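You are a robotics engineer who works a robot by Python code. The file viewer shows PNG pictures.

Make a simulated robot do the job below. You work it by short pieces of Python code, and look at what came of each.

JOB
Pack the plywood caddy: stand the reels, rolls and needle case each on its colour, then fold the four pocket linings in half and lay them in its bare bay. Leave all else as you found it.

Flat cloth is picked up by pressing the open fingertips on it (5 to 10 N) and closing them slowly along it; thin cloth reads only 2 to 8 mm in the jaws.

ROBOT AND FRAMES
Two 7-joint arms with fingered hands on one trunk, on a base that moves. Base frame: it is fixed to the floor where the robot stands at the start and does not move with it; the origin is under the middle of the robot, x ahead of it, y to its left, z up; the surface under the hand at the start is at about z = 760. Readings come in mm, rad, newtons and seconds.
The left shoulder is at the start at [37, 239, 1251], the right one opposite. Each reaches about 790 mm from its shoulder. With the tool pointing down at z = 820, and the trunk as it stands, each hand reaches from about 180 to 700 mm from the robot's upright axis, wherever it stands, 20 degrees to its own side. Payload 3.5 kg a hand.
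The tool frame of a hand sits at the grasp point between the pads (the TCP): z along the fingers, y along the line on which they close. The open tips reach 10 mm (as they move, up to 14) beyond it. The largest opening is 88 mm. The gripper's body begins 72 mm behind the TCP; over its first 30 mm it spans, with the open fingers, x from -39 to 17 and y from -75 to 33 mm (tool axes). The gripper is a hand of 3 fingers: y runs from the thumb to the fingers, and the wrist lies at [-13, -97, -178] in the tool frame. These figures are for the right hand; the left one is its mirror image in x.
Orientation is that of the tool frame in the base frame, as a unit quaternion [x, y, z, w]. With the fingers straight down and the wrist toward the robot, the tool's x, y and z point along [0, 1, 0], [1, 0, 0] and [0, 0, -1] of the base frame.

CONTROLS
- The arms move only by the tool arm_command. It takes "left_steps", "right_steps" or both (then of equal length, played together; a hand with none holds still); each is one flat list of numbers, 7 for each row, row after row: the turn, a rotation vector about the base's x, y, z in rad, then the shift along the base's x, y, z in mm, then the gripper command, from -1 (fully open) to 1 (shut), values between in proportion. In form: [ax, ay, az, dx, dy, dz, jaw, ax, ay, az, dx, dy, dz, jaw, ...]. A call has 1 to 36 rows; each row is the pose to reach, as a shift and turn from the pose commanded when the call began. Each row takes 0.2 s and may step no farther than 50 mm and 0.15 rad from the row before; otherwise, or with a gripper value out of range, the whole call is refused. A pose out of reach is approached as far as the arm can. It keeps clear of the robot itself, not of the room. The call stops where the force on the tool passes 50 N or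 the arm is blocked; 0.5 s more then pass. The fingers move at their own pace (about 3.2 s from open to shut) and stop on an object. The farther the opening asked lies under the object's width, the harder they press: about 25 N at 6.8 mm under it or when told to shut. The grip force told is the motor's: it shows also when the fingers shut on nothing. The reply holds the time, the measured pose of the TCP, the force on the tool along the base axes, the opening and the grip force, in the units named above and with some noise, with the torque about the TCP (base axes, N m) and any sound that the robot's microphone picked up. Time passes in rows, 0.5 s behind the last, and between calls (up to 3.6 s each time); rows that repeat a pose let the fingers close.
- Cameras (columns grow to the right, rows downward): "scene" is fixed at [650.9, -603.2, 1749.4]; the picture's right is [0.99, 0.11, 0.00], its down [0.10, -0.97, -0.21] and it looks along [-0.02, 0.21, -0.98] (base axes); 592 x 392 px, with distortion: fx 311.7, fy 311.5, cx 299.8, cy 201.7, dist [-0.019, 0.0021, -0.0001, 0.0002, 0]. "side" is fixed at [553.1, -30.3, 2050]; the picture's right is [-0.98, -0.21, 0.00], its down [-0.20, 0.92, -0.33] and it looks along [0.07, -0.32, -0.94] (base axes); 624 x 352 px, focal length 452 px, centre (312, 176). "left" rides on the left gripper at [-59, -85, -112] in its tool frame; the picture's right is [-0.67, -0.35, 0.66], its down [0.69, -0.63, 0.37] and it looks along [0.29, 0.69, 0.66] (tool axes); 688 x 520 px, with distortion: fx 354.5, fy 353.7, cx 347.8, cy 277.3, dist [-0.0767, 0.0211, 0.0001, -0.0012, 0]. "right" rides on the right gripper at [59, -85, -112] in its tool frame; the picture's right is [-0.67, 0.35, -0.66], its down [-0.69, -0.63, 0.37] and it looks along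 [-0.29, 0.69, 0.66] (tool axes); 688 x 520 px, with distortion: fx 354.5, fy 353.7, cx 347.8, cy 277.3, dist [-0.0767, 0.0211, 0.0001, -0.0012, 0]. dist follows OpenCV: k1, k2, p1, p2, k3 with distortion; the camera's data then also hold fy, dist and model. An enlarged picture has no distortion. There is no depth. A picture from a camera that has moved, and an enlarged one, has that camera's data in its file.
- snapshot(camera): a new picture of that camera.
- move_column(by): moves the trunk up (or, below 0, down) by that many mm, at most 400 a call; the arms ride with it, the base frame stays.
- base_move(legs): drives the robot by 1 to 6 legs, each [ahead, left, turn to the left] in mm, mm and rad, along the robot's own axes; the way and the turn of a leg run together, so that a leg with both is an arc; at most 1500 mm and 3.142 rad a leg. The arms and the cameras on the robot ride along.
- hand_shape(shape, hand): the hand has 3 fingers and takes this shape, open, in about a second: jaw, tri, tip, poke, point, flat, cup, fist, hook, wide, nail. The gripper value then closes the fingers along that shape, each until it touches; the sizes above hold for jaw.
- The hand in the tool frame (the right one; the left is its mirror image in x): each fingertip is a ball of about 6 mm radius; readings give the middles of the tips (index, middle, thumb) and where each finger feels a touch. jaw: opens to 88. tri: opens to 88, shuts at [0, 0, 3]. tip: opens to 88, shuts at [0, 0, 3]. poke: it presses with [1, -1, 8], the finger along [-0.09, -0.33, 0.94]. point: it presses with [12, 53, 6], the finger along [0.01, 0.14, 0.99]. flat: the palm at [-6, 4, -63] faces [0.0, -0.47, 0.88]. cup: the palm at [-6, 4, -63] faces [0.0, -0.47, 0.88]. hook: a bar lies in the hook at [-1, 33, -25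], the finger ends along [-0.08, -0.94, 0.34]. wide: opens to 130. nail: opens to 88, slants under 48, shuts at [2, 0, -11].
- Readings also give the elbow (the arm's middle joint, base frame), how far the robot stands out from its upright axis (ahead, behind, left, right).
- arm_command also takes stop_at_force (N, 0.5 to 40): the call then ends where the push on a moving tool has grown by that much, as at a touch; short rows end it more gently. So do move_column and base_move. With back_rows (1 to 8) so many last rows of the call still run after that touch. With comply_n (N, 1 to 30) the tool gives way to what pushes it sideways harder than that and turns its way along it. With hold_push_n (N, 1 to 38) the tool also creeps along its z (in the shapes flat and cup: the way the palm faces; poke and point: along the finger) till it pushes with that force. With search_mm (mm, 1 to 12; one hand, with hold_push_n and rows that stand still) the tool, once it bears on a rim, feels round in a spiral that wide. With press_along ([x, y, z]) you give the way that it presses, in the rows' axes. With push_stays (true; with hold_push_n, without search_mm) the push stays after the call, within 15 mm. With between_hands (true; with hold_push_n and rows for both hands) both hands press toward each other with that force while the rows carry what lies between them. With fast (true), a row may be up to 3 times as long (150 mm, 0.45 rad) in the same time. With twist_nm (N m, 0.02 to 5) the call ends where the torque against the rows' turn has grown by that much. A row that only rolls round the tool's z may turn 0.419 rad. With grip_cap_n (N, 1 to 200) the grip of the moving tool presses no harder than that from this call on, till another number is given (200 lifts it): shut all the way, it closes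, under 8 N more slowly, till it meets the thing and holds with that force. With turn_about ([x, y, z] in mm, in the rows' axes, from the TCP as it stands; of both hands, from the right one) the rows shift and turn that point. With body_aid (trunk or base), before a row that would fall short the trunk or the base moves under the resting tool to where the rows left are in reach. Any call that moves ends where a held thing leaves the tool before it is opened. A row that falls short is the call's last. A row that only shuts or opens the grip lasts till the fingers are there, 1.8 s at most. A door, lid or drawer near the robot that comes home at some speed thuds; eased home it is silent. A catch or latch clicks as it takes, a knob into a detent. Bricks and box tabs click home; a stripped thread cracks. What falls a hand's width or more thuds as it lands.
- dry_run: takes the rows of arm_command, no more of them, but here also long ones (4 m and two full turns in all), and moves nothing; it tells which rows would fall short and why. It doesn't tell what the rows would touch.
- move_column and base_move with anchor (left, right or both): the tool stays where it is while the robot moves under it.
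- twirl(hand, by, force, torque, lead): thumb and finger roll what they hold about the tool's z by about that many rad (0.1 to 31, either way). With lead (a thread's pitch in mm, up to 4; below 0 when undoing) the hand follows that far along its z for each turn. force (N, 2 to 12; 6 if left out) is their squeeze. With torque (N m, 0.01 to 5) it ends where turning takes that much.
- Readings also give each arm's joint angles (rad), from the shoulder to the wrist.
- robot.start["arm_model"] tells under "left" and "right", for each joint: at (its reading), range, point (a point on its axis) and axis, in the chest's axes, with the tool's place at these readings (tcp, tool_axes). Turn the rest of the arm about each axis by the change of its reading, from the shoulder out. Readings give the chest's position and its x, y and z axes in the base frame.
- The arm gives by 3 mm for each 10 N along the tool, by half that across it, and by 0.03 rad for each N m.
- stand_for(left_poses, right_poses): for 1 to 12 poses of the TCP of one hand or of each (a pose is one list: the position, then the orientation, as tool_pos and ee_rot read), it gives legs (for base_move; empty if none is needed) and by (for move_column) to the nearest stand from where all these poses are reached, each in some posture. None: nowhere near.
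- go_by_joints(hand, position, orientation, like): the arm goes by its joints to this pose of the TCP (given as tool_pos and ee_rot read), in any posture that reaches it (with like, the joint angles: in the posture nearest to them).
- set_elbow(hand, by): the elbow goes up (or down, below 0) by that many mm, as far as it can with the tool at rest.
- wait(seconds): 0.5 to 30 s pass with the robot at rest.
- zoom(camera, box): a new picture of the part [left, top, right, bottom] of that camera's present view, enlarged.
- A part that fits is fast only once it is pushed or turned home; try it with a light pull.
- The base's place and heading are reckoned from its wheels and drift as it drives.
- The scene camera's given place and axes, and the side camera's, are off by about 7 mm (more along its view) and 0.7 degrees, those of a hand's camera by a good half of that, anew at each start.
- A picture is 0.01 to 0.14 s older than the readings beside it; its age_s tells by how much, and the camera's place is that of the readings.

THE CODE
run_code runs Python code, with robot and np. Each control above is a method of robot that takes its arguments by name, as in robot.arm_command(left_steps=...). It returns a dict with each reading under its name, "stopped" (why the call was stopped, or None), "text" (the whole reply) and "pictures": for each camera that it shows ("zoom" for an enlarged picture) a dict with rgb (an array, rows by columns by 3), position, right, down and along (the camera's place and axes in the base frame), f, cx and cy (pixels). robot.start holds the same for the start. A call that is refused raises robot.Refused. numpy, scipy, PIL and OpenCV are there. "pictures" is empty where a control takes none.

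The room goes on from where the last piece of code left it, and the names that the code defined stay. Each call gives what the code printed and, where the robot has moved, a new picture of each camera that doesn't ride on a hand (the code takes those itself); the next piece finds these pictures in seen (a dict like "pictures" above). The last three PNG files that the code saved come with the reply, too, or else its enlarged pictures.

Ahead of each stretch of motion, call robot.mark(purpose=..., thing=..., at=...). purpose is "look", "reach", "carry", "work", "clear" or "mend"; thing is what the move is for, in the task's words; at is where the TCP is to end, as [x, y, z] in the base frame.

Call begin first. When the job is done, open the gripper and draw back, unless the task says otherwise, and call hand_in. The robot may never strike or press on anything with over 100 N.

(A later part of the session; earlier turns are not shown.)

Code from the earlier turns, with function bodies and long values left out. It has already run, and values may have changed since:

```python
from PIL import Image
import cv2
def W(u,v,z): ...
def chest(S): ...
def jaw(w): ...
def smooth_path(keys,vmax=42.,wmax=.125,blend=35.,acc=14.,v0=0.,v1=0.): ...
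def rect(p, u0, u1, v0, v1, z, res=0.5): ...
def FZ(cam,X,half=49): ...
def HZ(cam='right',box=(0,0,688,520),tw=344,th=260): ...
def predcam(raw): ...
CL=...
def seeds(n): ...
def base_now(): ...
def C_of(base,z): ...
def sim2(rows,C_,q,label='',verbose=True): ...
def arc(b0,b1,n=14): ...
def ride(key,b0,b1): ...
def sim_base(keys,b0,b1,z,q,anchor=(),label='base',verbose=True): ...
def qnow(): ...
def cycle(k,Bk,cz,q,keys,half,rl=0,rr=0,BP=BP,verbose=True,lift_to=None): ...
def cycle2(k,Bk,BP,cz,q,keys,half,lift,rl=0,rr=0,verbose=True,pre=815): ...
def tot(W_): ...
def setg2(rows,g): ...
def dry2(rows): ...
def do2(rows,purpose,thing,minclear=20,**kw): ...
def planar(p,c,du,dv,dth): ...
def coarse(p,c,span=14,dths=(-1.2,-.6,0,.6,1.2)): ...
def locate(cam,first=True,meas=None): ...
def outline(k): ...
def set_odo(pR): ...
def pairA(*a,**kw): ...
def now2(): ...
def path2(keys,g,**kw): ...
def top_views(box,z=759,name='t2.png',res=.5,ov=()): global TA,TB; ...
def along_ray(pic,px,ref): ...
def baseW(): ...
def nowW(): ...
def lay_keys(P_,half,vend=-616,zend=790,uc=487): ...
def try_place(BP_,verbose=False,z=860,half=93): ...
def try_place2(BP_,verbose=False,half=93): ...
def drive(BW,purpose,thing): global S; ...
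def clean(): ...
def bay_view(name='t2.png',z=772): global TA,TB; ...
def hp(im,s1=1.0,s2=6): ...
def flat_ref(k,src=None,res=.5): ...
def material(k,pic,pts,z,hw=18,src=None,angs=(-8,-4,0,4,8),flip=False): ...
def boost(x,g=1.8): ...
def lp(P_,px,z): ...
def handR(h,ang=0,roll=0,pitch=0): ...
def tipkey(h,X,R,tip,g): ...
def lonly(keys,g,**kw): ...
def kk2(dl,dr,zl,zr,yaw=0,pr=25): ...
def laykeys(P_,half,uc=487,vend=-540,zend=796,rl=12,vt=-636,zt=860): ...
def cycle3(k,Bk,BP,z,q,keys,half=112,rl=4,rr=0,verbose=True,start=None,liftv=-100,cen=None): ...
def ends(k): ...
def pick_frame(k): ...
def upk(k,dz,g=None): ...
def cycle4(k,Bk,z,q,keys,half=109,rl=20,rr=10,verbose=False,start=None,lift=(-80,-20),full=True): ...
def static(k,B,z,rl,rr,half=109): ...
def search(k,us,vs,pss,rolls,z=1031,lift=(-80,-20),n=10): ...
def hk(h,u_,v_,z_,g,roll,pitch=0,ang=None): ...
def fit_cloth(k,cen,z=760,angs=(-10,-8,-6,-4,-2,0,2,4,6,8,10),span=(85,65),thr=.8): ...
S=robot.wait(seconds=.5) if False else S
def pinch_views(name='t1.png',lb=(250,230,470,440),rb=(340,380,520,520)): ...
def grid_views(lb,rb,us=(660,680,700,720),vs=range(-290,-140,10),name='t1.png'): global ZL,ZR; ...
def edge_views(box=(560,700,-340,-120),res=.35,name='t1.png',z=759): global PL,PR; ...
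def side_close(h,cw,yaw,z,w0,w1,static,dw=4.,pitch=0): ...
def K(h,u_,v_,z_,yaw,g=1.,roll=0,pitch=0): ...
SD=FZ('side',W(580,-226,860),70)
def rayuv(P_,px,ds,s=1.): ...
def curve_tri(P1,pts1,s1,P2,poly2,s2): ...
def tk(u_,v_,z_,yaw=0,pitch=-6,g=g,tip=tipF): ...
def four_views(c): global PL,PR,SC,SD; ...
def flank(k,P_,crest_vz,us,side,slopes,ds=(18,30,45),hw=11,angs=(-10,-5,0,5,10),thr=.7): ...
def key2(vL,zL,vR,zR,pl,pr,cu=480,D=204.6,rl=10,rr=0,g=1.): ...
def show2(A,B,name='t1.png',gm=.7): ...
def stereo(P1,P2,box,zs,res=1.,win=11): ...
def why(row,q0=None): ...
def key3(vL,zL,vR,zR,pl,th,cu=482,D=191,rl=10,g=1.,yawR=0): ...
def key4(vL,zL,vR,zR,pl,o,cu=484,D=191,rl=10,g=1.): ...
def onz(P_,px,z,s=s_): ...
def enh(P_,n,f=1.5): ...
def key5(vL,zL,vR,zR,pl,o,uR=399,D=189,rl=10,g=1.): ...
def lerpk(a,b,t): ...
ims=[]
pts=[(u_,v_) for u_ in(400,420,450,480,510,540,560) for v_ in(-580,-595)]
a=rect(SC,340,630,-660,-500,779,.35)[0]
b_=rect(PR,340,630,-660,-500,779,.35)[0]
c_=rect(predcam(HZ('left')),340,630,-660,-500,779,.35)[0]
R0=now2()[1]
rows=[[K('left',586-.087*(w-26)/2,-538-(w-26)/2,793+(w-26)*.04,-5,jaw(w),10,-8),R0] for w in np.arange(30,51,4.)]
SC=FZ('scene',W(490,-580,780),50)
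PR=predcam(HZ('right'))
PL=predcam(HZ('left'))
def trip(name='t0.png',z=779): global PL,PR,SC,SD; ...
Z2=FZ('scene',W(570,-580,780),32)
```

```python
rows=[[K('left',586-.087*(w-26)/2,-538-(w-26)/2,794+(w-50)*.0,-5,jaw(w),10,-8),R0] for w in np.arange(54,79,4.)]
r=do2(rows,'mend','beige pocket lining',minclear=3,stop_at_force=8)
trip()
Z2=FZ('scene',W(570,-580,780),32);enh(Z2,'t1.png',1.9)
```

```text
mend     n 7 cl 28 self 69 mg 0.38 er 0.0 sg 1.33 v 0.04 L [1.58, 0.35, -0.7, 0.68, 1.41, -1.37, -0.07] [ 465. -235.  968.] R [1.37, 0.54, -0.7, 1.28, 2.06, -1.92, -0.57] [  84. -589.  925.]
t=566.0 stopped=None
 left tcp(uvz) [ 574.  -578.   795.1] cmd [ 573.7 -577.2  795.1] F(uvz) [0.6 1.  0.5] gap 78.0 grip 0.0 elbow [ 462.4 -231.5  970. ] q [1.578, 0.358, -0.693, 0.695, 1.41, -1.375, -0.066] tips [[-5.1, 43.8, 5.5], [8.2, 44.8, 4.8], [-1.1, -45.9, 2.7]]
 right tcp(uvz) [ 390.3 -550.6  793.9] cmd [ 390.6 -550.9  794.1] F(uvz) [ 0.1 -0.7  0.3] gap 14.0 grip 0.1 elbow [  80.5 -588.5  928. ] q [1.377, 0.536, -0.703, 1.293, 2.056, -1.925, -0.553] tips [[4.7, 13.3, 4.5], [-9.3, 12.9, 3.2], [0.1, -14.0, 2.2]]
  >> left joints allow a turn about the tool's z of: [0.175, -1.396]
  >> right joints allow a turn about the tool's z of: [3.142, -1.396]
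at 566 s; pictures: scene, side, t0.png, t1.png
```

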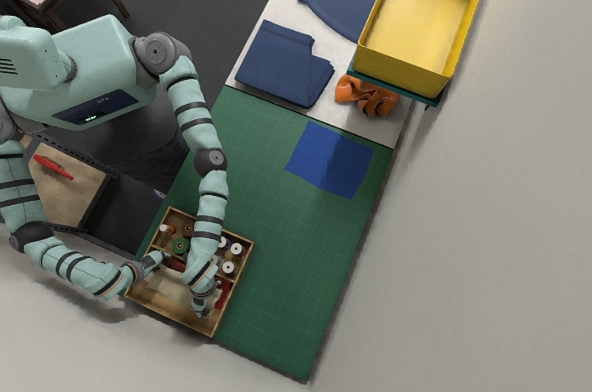

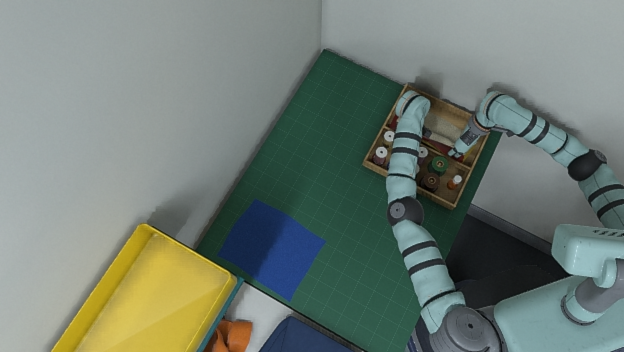

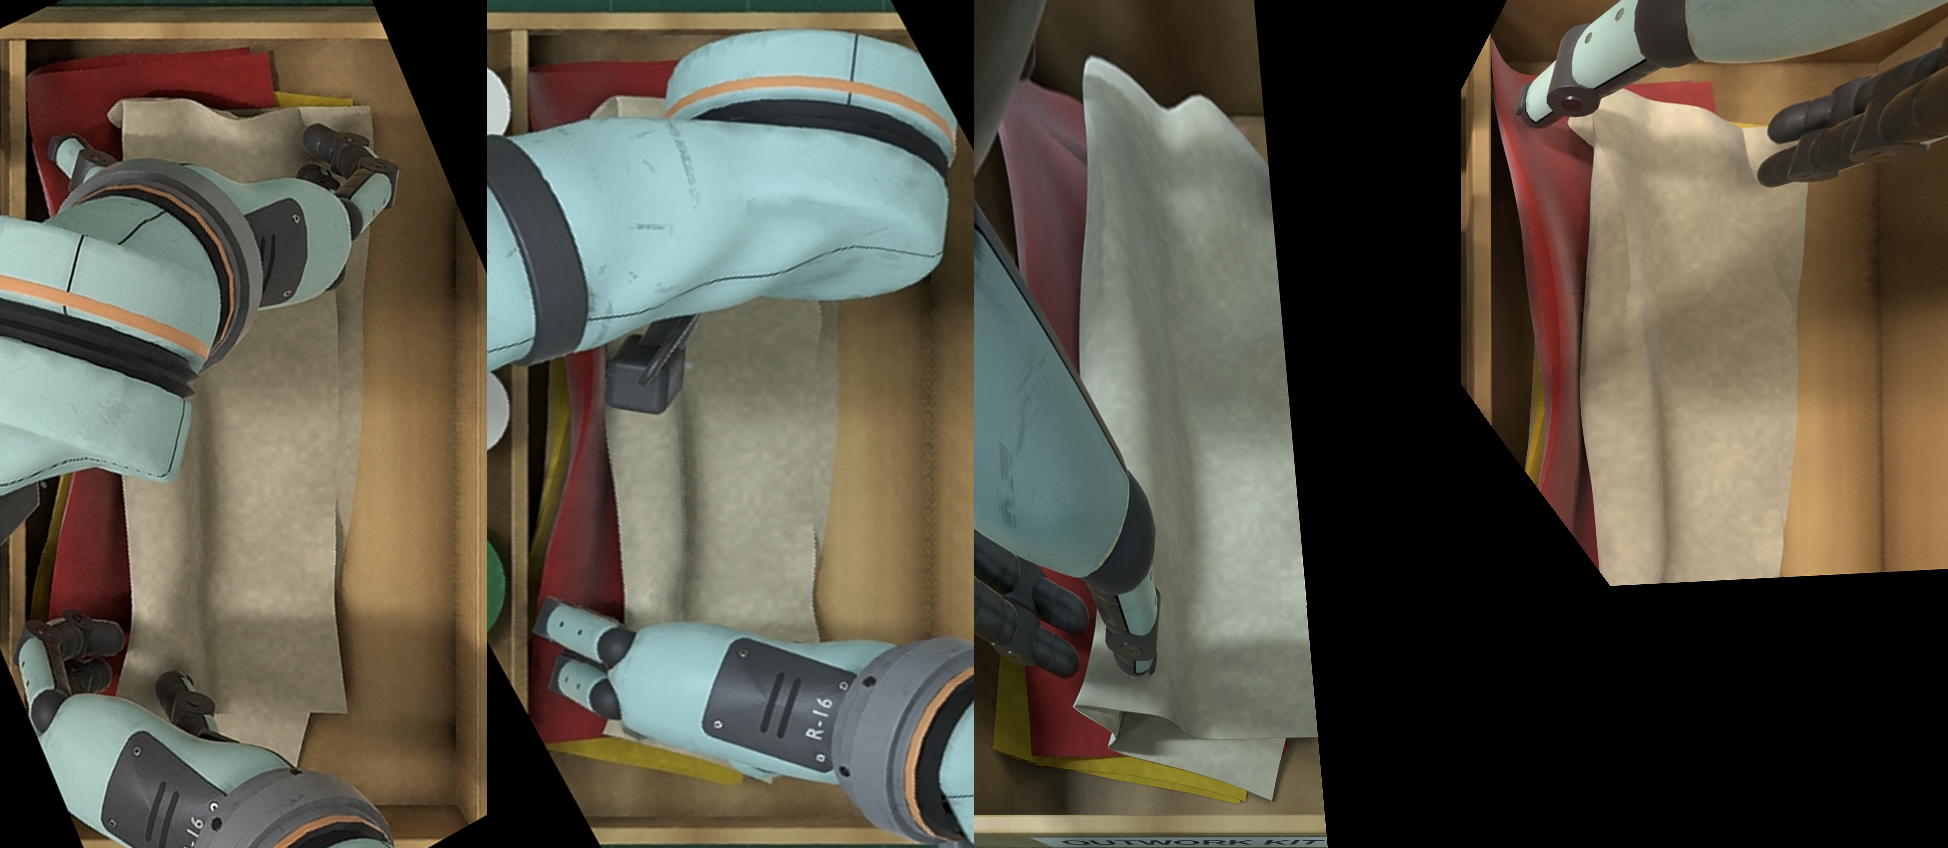

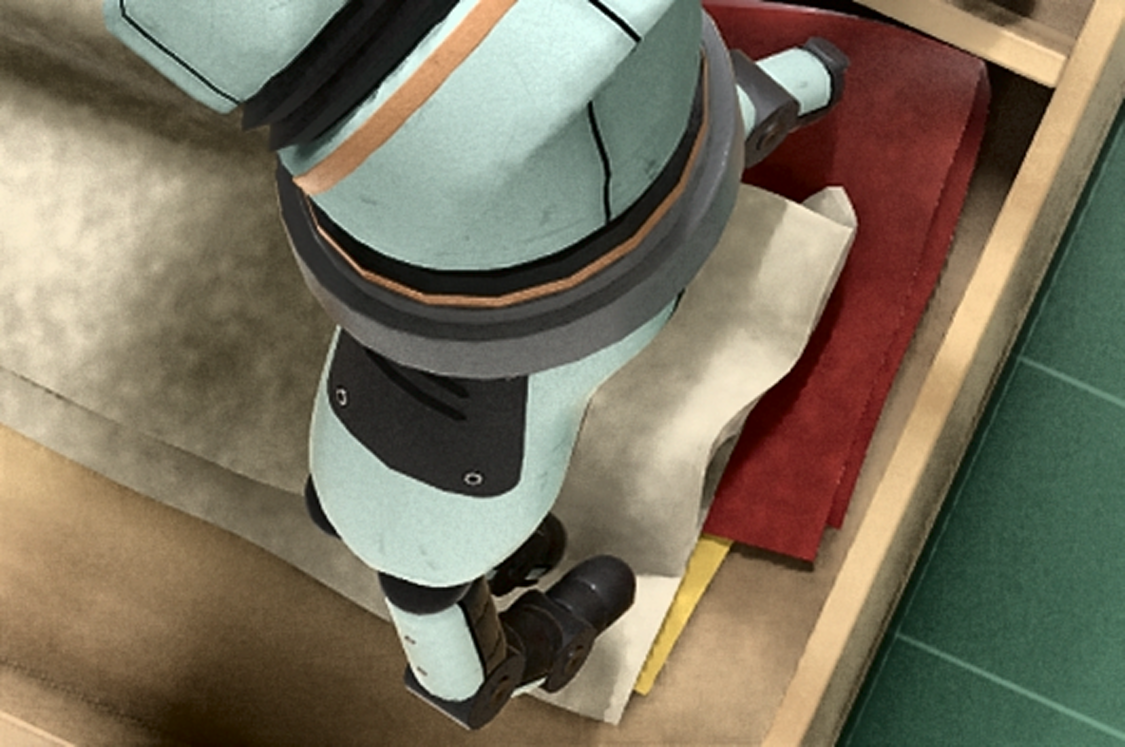

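```python
L0,R0=now2()
Lup=K('left',584,-570,842,-5,jaw(44),10,0)
R1=K('right',400,-542,790,-14,jaw(14),6,8)
rows=[]
for i,t in enumerate((.1,.3,.55,.8,.95,1)):
    l=lerpk(L0,Lup,t);l=(l[0],l[1],L0[2] if i<1 else jaw(44))
    rr=lerpk(R0,R1,min(1,(i+1)/2));rows.append([l,(rr[0],rr[1],jaw(14) if i<2 else 1.)])
r=do2(rows,'mend','beige pocket lining',minclear=8,grip_cap_n=12)
trip()
Image.fromarray(cv2.resize(PR['rgb'],(1200,int(1200*520/688)))).save('t1.png')
Image.fromarray(cv2.resize(PL['rgb'],(1200,int(1200*520/688)))).save('t2.png')
```

```text
mend     n 6 cl 18 self 73 mg 0.41 er 0.0 sg 1.34 v 0.06 L [1.55, 0.44, -0.65, 0.88, 1.42, -1.35, -0.01] [ 485. -214.  968.] R [1.36, 0.52, -0.68, 1.24, 2.11, -1.95, -0.65] [  86. -587.  923.]
t=567.7 stopped=None
 left tcp(uvz) [ 574.3 -582.5  843. ] cmd [ 573.8 -583.2  843.1] F(uvz) [ 0.4  0.2 -0.5] gap 40.9 grip 0.1 elbow [ 482.4 -211.   970. ] q [1.55, 0.445, -0.641, 0.894, 1.422, -1.37, 0.007] tips [[-5.8, 27.1, 4.1], [9.1, 25.7, 2.6], [-0.2, -25.3, 2.1]]
 right tcp(uvz) [ 390.4 -550.2  791.3] cmd [ 390.6 -549.9  791.1] F(uvz) [ 1.  -0.3  1.1] gap 0.0 grip 12.0 elbow [  81.8 -586.   925. ] q [1.37, 0.524, -0.681, 1.244, 2.114, -1.95, -0.639] tips [[6.0, 0.9, 3.2], [-9.6, 1.6, 4.9], [-0.8, -4.8, 3.3]]
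  >> left joints allow a turn about the tool's z of: [0.349, -1.571]
  >> right joints allow a turn about the tool's z of: [3.142, -1.571]
at 568 s; pictures: scene, side, t0.png, t1.png, t2.png
```

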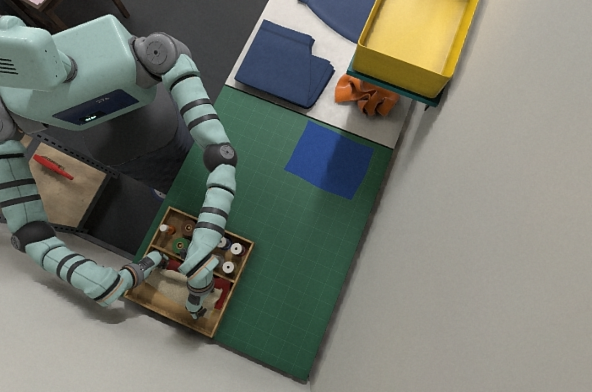

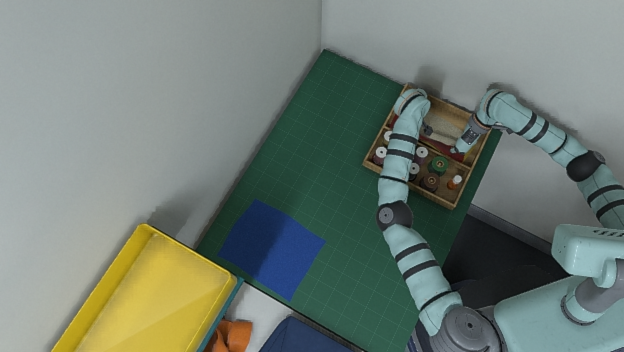

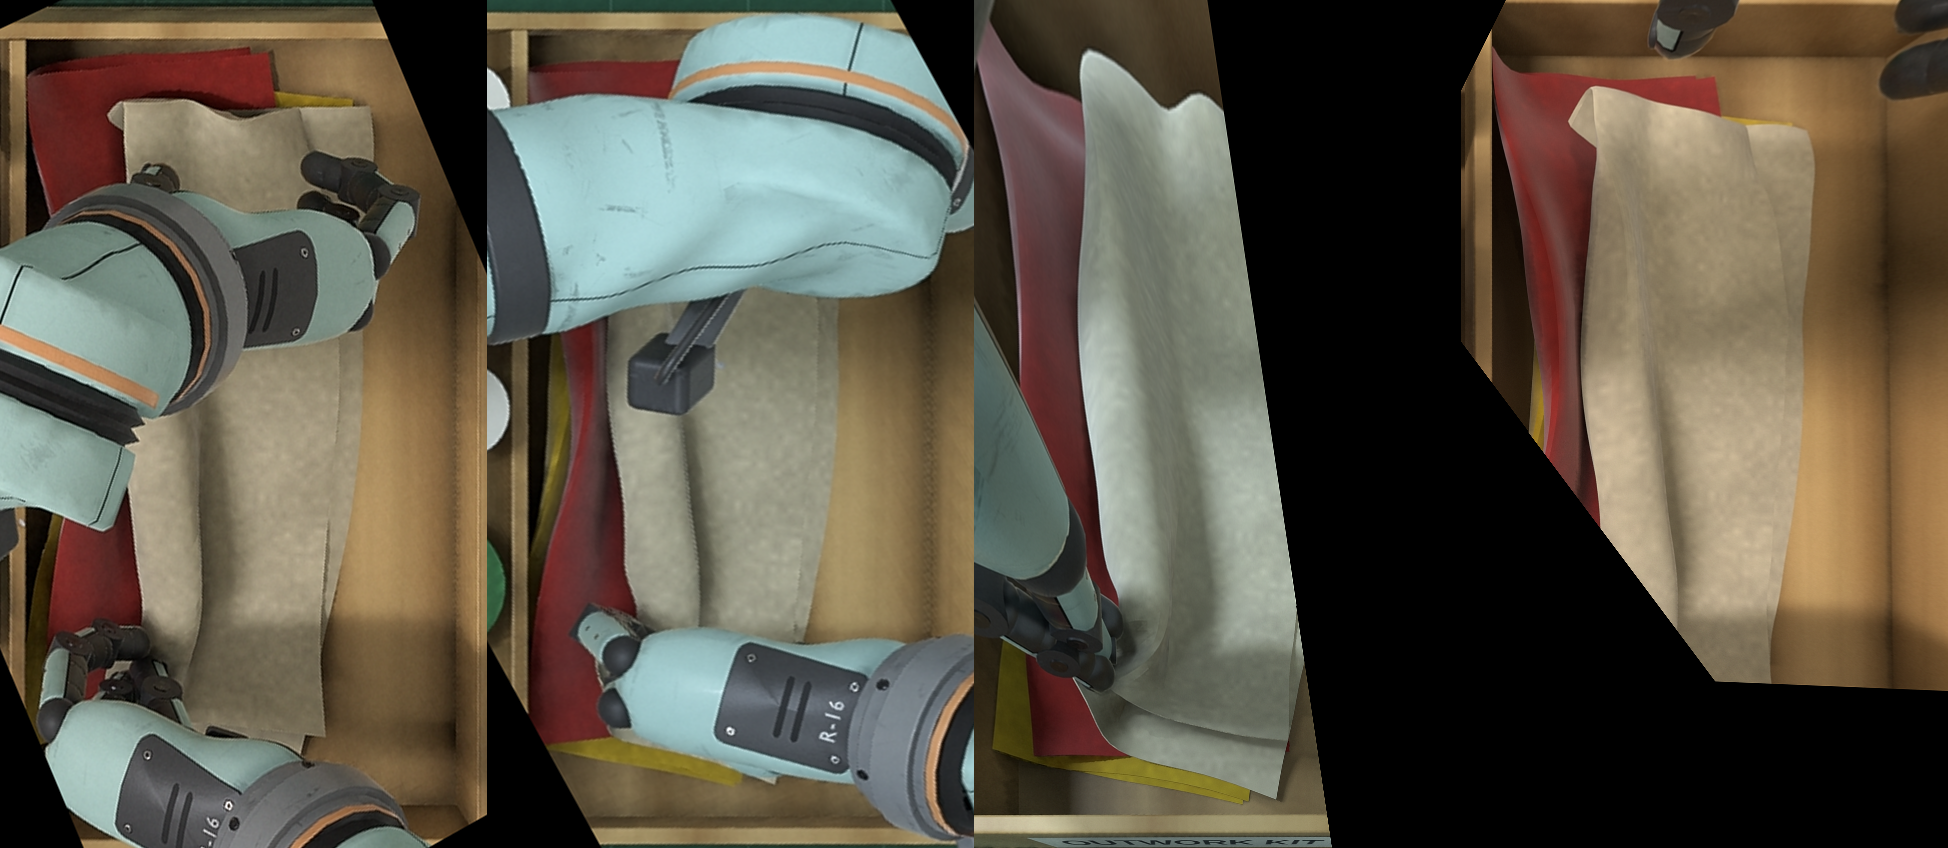

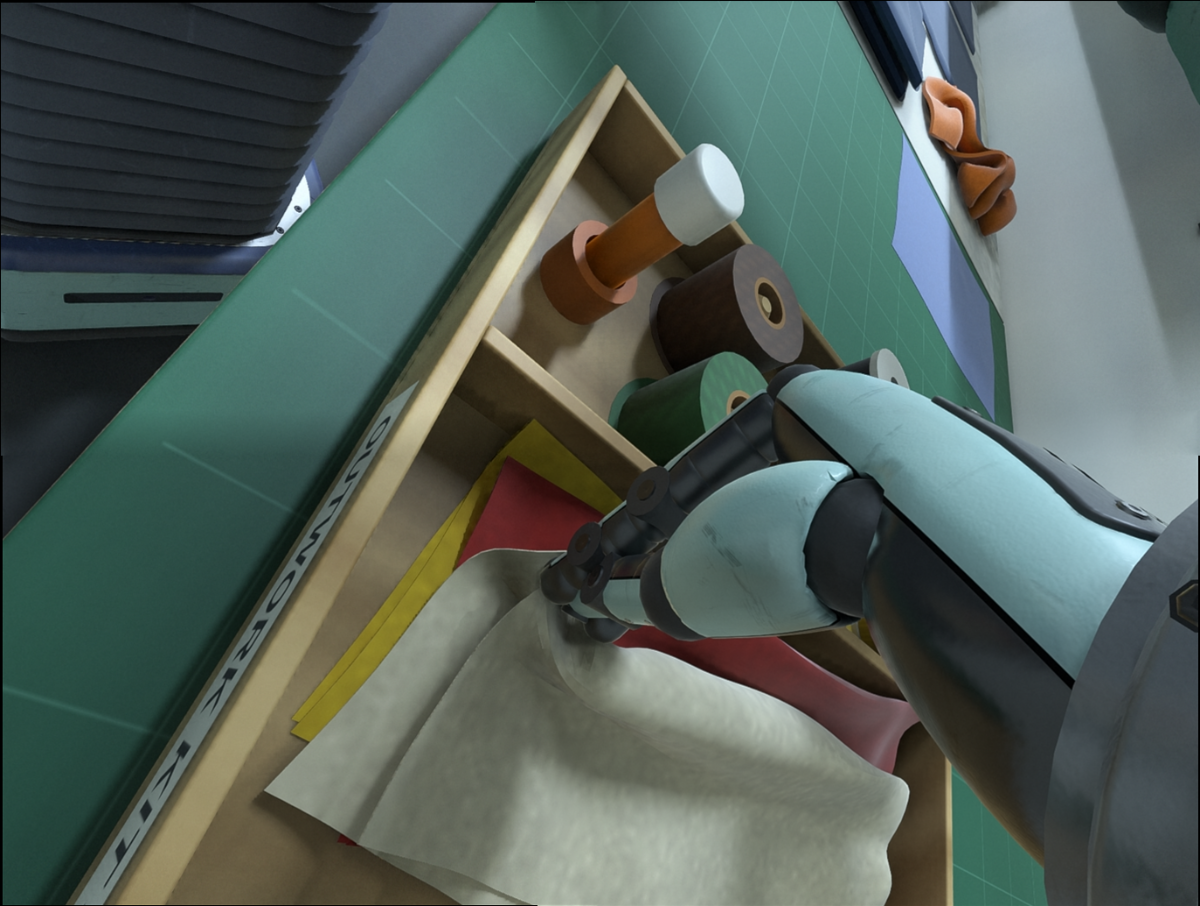

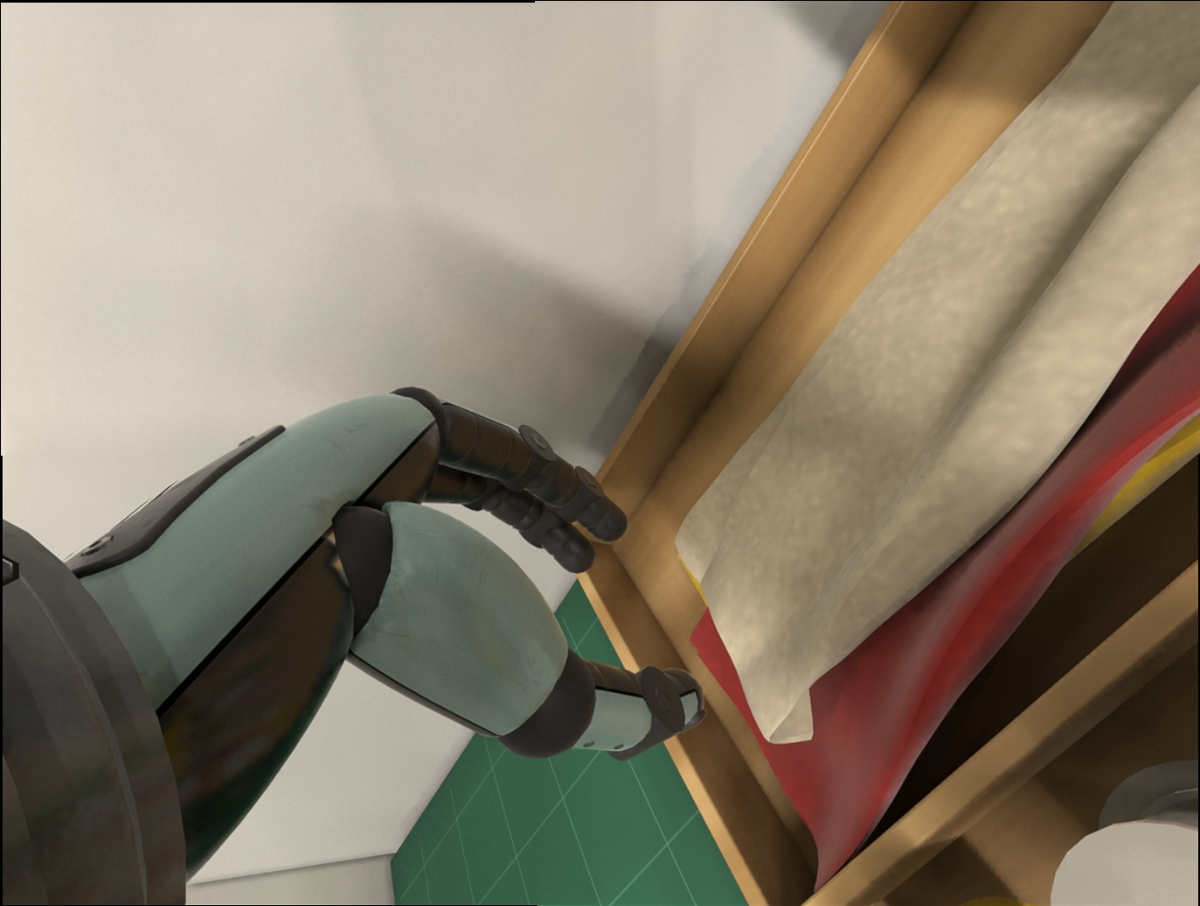

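```python
L0,R0=now2()
R1=K('right',383,-531,791,-10,1.,4,8)
rows=[[L0,lerpk(R0,R1,t)] for t in(.15,.4,.65,.88,1)]
r=do2(rows,'mend','beige pocket lining',minclear=8,stop_at_force=8)
trip()
Image.fromarray(cv2.resize(PR['rgb'],(1200,int(1200*520/688)))).save('t1.png')
pts=[(u_,v_) for u_ in(470,500,520,540,560,580) for v_ in(-580,-592)]
for o in material('beige',PL,pts,781,hw=14,angs=(-25,-20,-15,-10,-5,0,5,10,15,20)): print('L',o)
for o in material('beige',SC,[(u_,-590) for u_ in(400,430,460,490,510)]+[(575,-575),(580,-565),(580,-590)],781,hw=12,angs=(-25,-20,-15,-10,-5,0,5,10,15,20)): print('S',o)
```

```text
mend     n 5 cl 19 self 93 mg 0.58 er 0.0 sg 1.32 v 0.02 L [1.55, 0.43, -0.64, 0.88, 1.42, -1.36, -0.01] [ 485. -214.  968.] R [1.36, 0.55, -0.7, 1.3, 2.19, -2.0, -0.62] [  79. -591.  923.]
t=569.6 stopped=None
 left tcp(uvz) [ 573.7 -582.6  843.1] cmd [ 573.8 -583.2  843.1] F(uvz) [ 0.4  0.1 -0.3] gap 43.0 grip 0.1 elbow [ 482.4 -211.   970. ] q [1.55, 0.445, -0.641, 0.895, 1.422, -1.372, 0.007] tips [[-4.2, 27.7, 3.7], [8.8, 27.0, 3.2], [-0.4, -29.5, 2.3]]
 right tcp(uvz) [ 373.5 -538.   792.3] cmd [ 374.  -538.4  792.1] F(uvz) [0.8 0.  0.6] gap 0.0 grip 11.3 elbow [  74.7 -590.2  924. ] q [1.36, 0.552, -0.707, 1.316, 2.187, -1.998, -0.616] tips [[5.2, -1.1, 2.2], [-11.3, -1.6, 3.1], [-1.5, 1.5, 2.4]]
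  >> left joints allow a turn about the tool's z of: [0.349, -1.571]
  >> right joints allow a turn about the tool's z of: [3.142, -1.396]
L (470, -580, 0.84, -26.5, -74.0, 0.0)
L (470, -592, 0.81, -27.0, -87.0, 0.0)
L (500, -580, 0.79, 6.0, -75.0, 0.0)
L (500, -592, 0.82, 5.5, -88.0, 0.0)
L (520, -580, 0.77, 28.0, -75.5, 0.0)
L (520, -592, 0.82, 27.5, -88.0, 0.0)
L (540, -580, 0.84, 49.0, -74.0, 5.0)
L (540, -592, 0.75, 49.0, -88.0, 0.0)
L (560, -580, 0.72, 70.0, -71.0, 10.0)
L (560, -592, 0.6, 70.0, -88.5, -5.0)
L (580, -580, 0.77, 112.0, 40.0, 15.0)
L (580, -592, 0.71, 113.5, -29.5, 10.0)
S (400, -590, 0.77, -120.5, 64.5, 0.0)
S (430, -590, 0.91, -67.0, -82.0, 0.0)
S (460, -590, 0.92, -36.0, -80.5, 0.0)
S (490, -590, 0.92, -5.5, -80.5, 0.0)
S (510, -590, 0.86, 122.5, 42.0, 0.0)
S (575, -575, 0.62, -110.5, 12.5, 10.0)
S (580, -565, 0.52, 84.5, 86.0, -25.0)
S (580, -590, 0.56, 111.0, -50.0, -20.0)
at 570 s; pictures: scene, side, t0.png, t1.png
```

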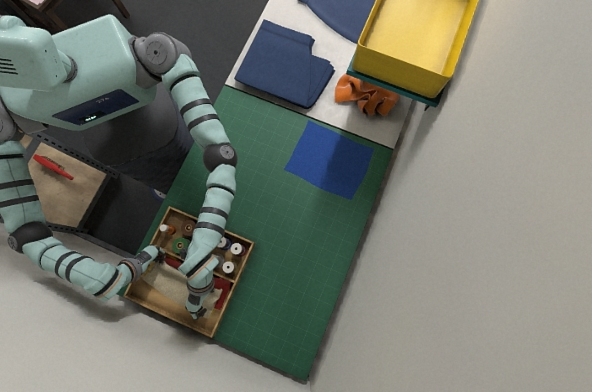

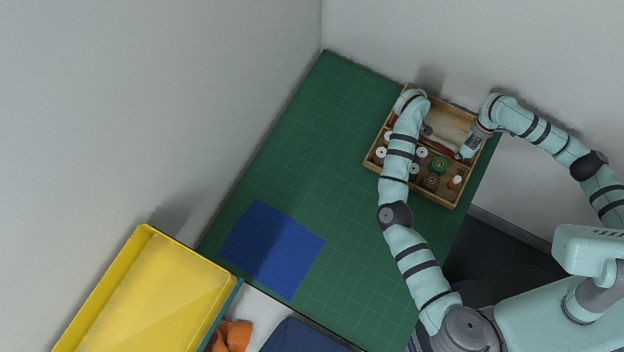

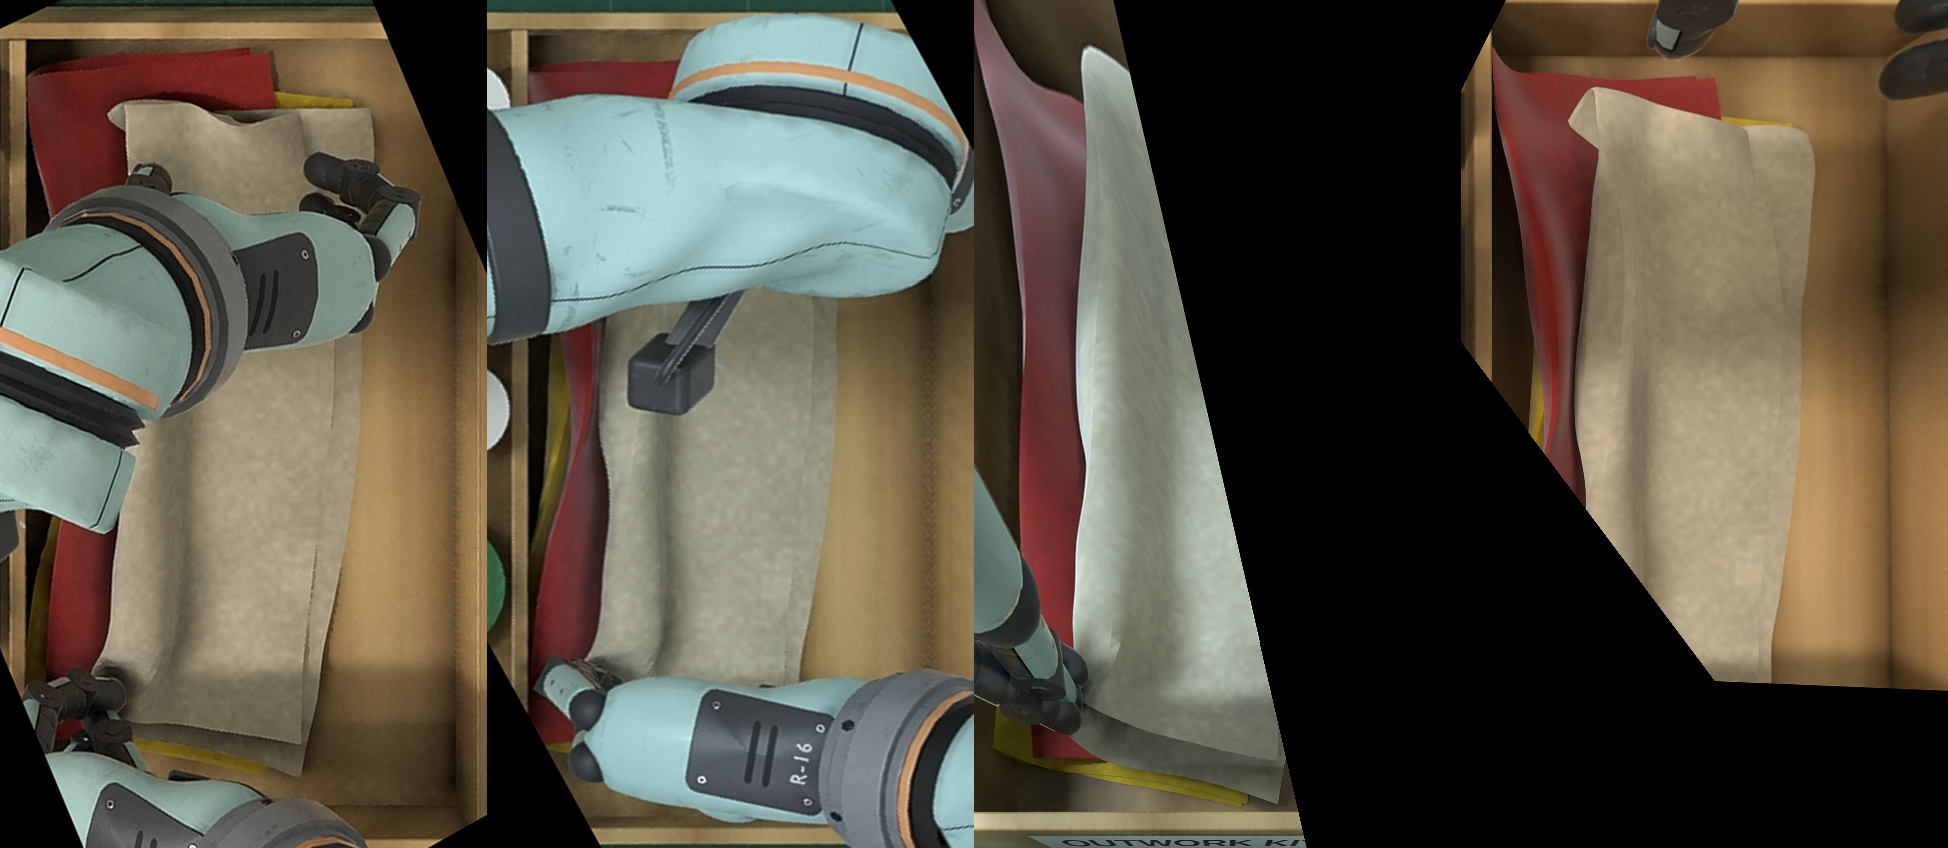

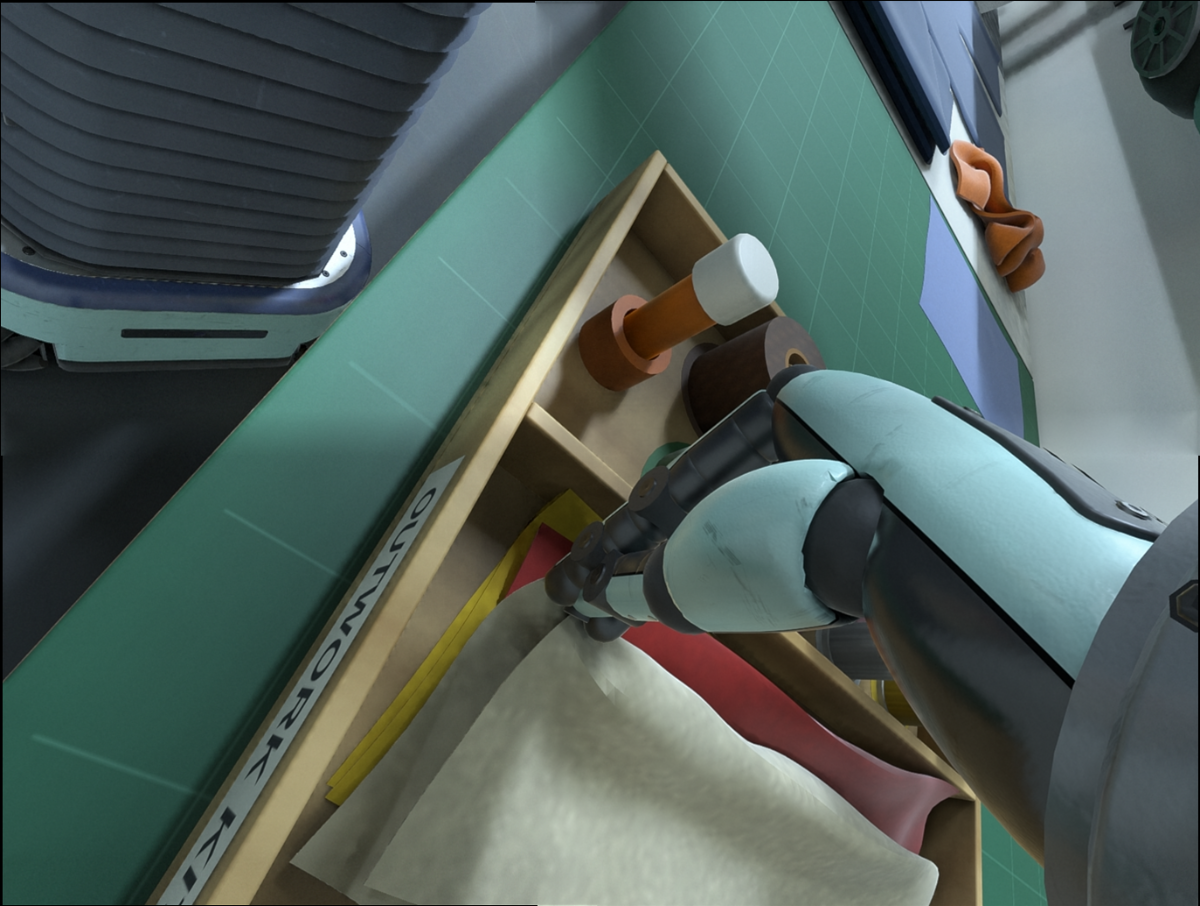

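```python
L0,R0=now2()
for rl in(0,4,10):
    k=K('left',584,-593,790,0,jaw(38),rl,-4);q,w=sim2(smooth_path([now2(),[k,R0]]),chest(S),qnow(),'roll %d'%rl)
```

```text
roll 0   n 4 cl 27 self 77 mg -0.22 er 18.6 sg 1.32 v 0.30 L [1.78, 0.17, -0.58, 0.08, 1.5, -1.19, -0.35] [ 415. -281. 1015.] R [1.36, 0.55, -0.71, 1.3, 2.19, -2.0, -0.63] [  79. -591.  923.]
roll 4   n 4 cl 27 self 73 mg -0.09 er 6.7 sg 1.32 v 0.30 L [1.73, 0.19, -0.62, 0.21, 1.45, -1.18, -0.28] [ 423. -275. 1003.] R [1.36, 0.55, -0.71, 1.3, 2.19, -2.0, -0.63] [  79. -591.  923.]
roll 10  n 4 cl 27 self 63 mg 0.16 er 0.0 sg 1.32 v 0.16 L [1.65, 0.25, -0.68, 0.46, 1.33, -1.19, -0.12] [ 441. -259.  981.] R [1.36, 0.55, -0.71, 1.3, 2.19, -2.0, -0.63] [  79. -591.  923.]
at 570 s; pictures: none, as the robot has not moved
```

```python
ka=K('left',585,-593,794,0,jaw(38),11.5,-4)
rows=smooth_path([now2(),[K('left',585,-591,812,0,jaw(38),11.5,-3),R0],[ka,R0]],vmax=16,blend=8,acc=8,v1=2)
rows=[[(r_[0][0],r_[0][1],jaw(38)),R0] for r_ in rows]
rows+=[[upk(ka,-d),R0] for d in(2,4,6,7.5,9)]
r=do2(rows,'mend','beige pocket lining',minclear=8)
print([l for l in S['text'].split('\n') if 'touch' in l or 'feel' in l])
trip()
ZL=predcam(robot.zoom(camera='left',box=[290,230,470,430])['pictures']['zoom']);enh(ZL,'t1.png')
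Z2=FZ('scene',W(580,-590,780),28);enh(Z2,'t2.png',1.9)
```

```text
mend     n10 cl 27 self 59 mg 0.19 er 0.0 sg 1.32 v 0.12 L [1.63, 0.26, -0.7, 0.49, 1.3, -1.18, -0.11] [ 442. -256.  976.] R [1.36, 0.55, -0.71, 1.3, 2.19, -2.0, -0.63] [  79. -591.  923.]
t=572.5 stopped=None
 left tcp(uvz) [ 574.2 -606.1  786.2] cmd [ 574.1 -606.2  786.1] F(uvz) [-0.7 -0.6  1. ] gap 38.1 grip 0.1 elbow [ 442.9 -249.9  974. ] q [1.614, 0.276, -0.696, 0.552, 1.293, -1.197, -0.079] tips [[-4.7, 25.2, 2.7], [9.3, 24.8, 3.5], [0.1, -25.1, 1.1]]
 right tcp(uvz) [ 373.3 -538.3  792.1] cmd [ 374.  -538.4  792.1] F(uvz) [0.9 0.3 0.7] gap 0.0 grip 12.2 elbow [  74.7 -590.2  924. ] q [1.36, 0.552, -0.707, 1.314, 2.189, -2.0, -0.616] tips [[5.2, -1.1, 2.2], [-11.3, -1.6, 3.1], [-1.5, 1.5, 2.4]]
  >> left joints allow a turn about the tool's z of: [0.0, -1.222]
  >> right joints allow a turn about the tool's z of: [3.142, -1.396]
[]
at 573 s; pictures: scene, side, t0.png, t1.png, t2.png
```

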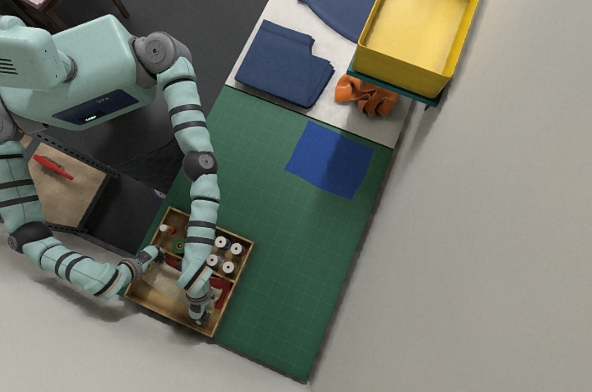

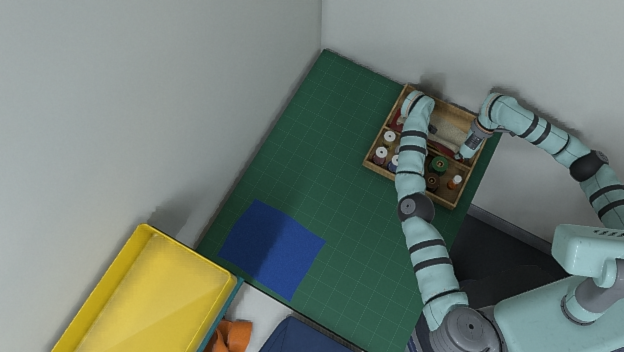

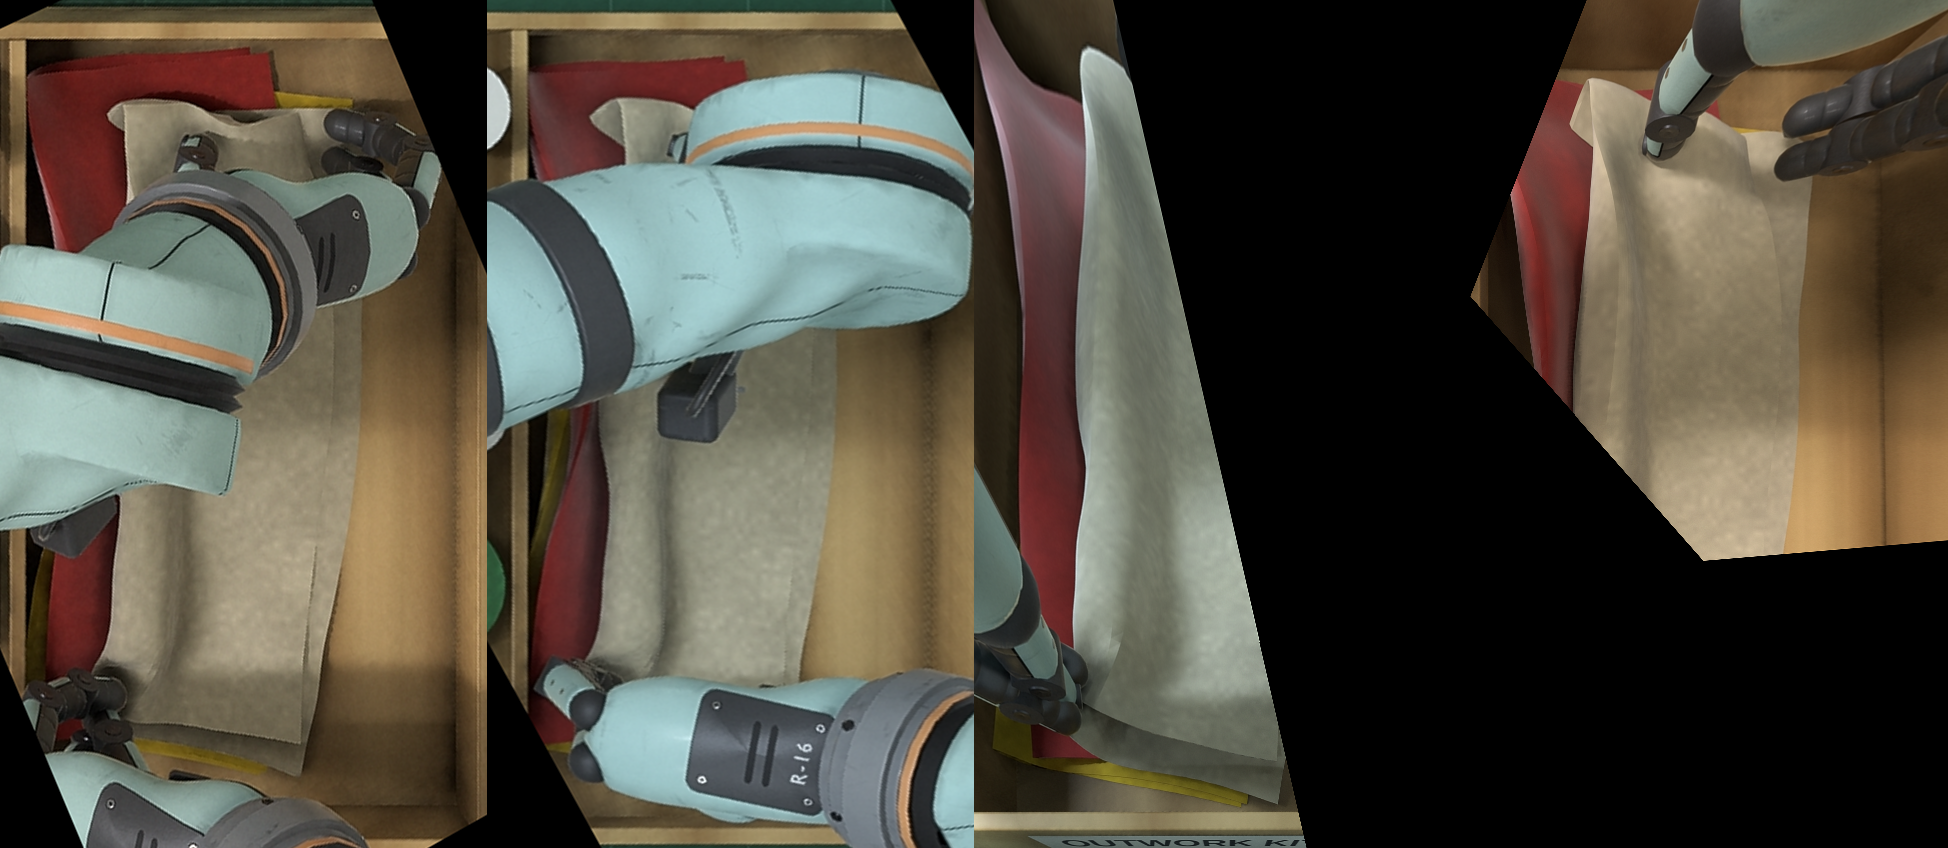

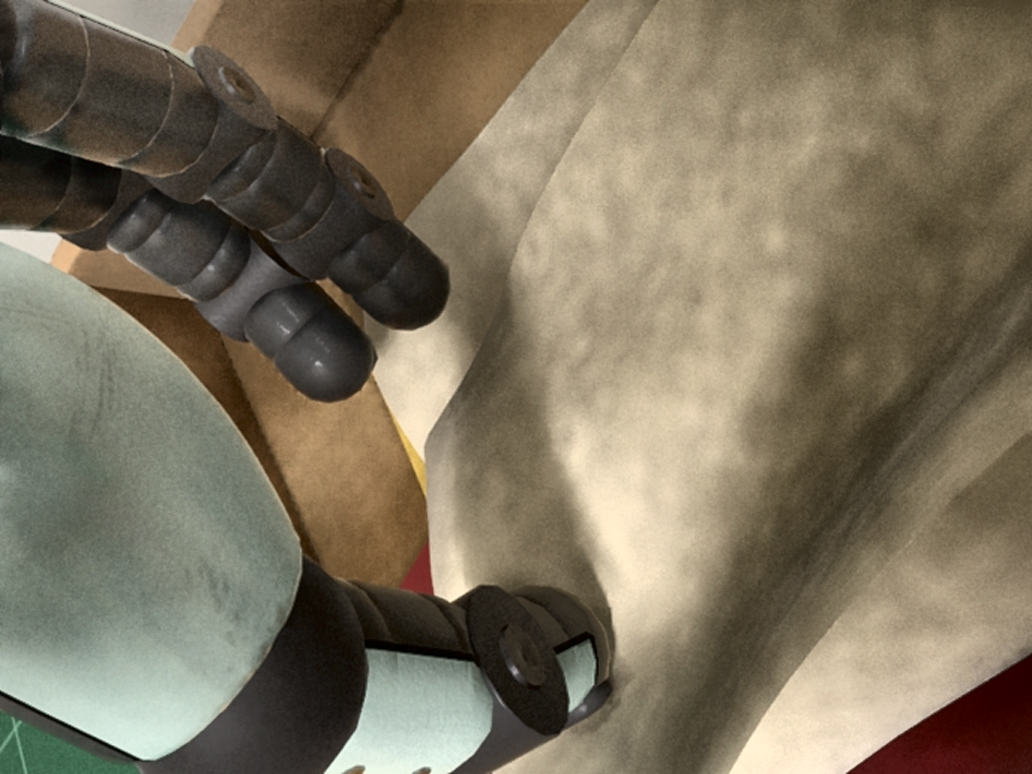

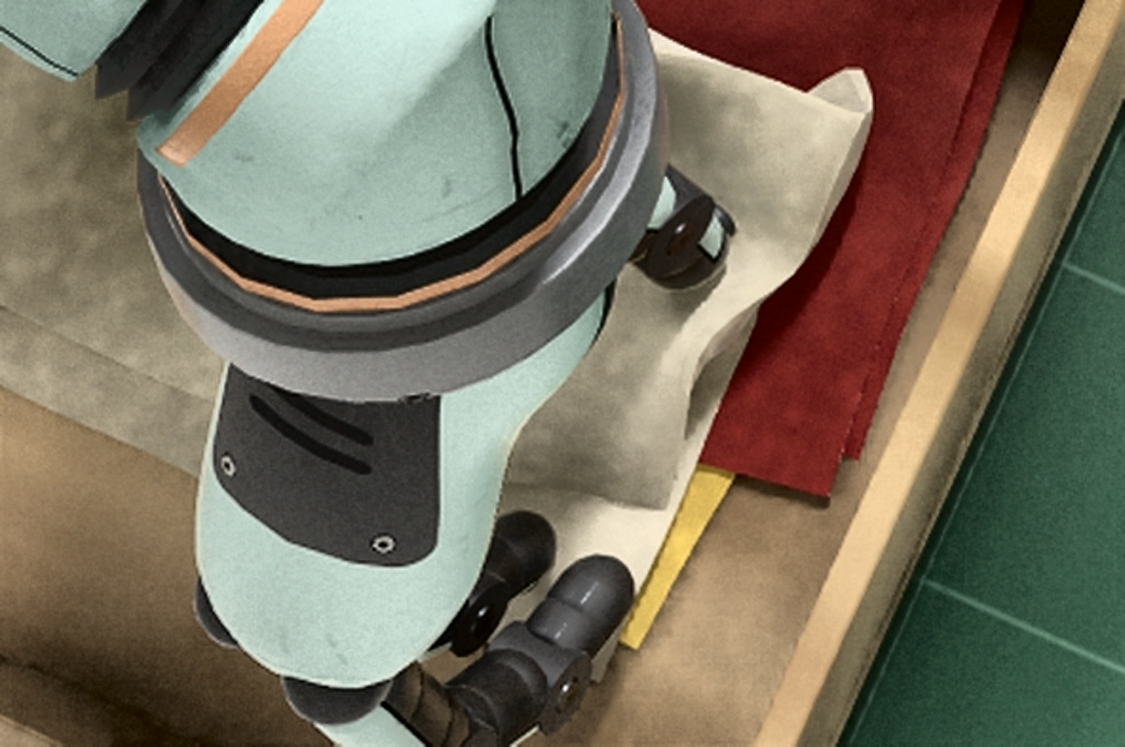

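```python
def thumbkey(w,p,zt=783.3,vt=-568,ut=585,g=None,rl=11.5):
    return tipkey('left',(ut,vt,zt),handR('left',0,rl,p),(0,-(w+12)/2,1.5),jaw(w) if g is None else g)
seq=[(38,-4),(34,-4),(30,-3.8),(27,-2.6),(24,-1.3),(21,.5),(18,2.3),(15,4),(12,5)]
rows=[[thumbkey(w,p),R0] for w,p in seq]
r=do2(rows,'mend','beige pocket lining',minclear=8)
print([l for l in S['text'].split('\n') if 'touch' in l or 'feel' in l])
ZL=predcam(robot.zoom(camera='left',box=[290,230,470,430])['pictures']['zoom']);enh(ZL,'t1.png')
Z2=FZ('scene',W(580,-590,780),28);enh(Z2,'t2.png',1.9)
```

```text
mend     n 9 cl 27 self 59 mg 0.19 er 0.0 sg 1.32 v 0.07 L [1.44, 0.42, -0.69, 0.92, 1.23, -1.12, 0.04] [ 480. -204.  932.] R [1.36, 0.55, -0.71, 1.3, 2.19, -2.0, -0.62] [  79. -591.  923.]
t=575.5 stopped=None
 left tcp(uvz) [ 574.4 -592.9  786.9] cmd [ 574.2 -593.   786.9] F(uvz) [-0.5  0.2  1.2] gap 8.0 grip 1.7 elbow [ 478.  -199.8  933. ] q [1.433, 0.422, -0.679, 0.934, 1.227, -1.131, 0.051] tips [[-4.6, 6.3, 1.9], [8.3, 8.2, 1.9], [0.2, -5.5, 1.3]]
 right tcp(uvz) [ 373.4 -538.2  792.2] cmd [ 374.  -538.4  792.1] F(uvz) [0.9 0.2 0.8] gap 0.0 grip 11.7 elbow [  74.7 -590.2  924. ] q [1.36, 0.552, -0.707, 1.312, 2.189, -2.0, -0.616] tips [[5.2, -1.1, 2.2], [-11.3, -1.6, 3.1], [-1.5, 1.5, 2.4]]
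  >> left joints allow a turn about the tool's z of: [0.349, -1.571]
  >> right joints allow a turn about the tool's z of: [3.142, -1.396]
[]
at 577 s; pictures: scene, side, t1.png, t2.png
```

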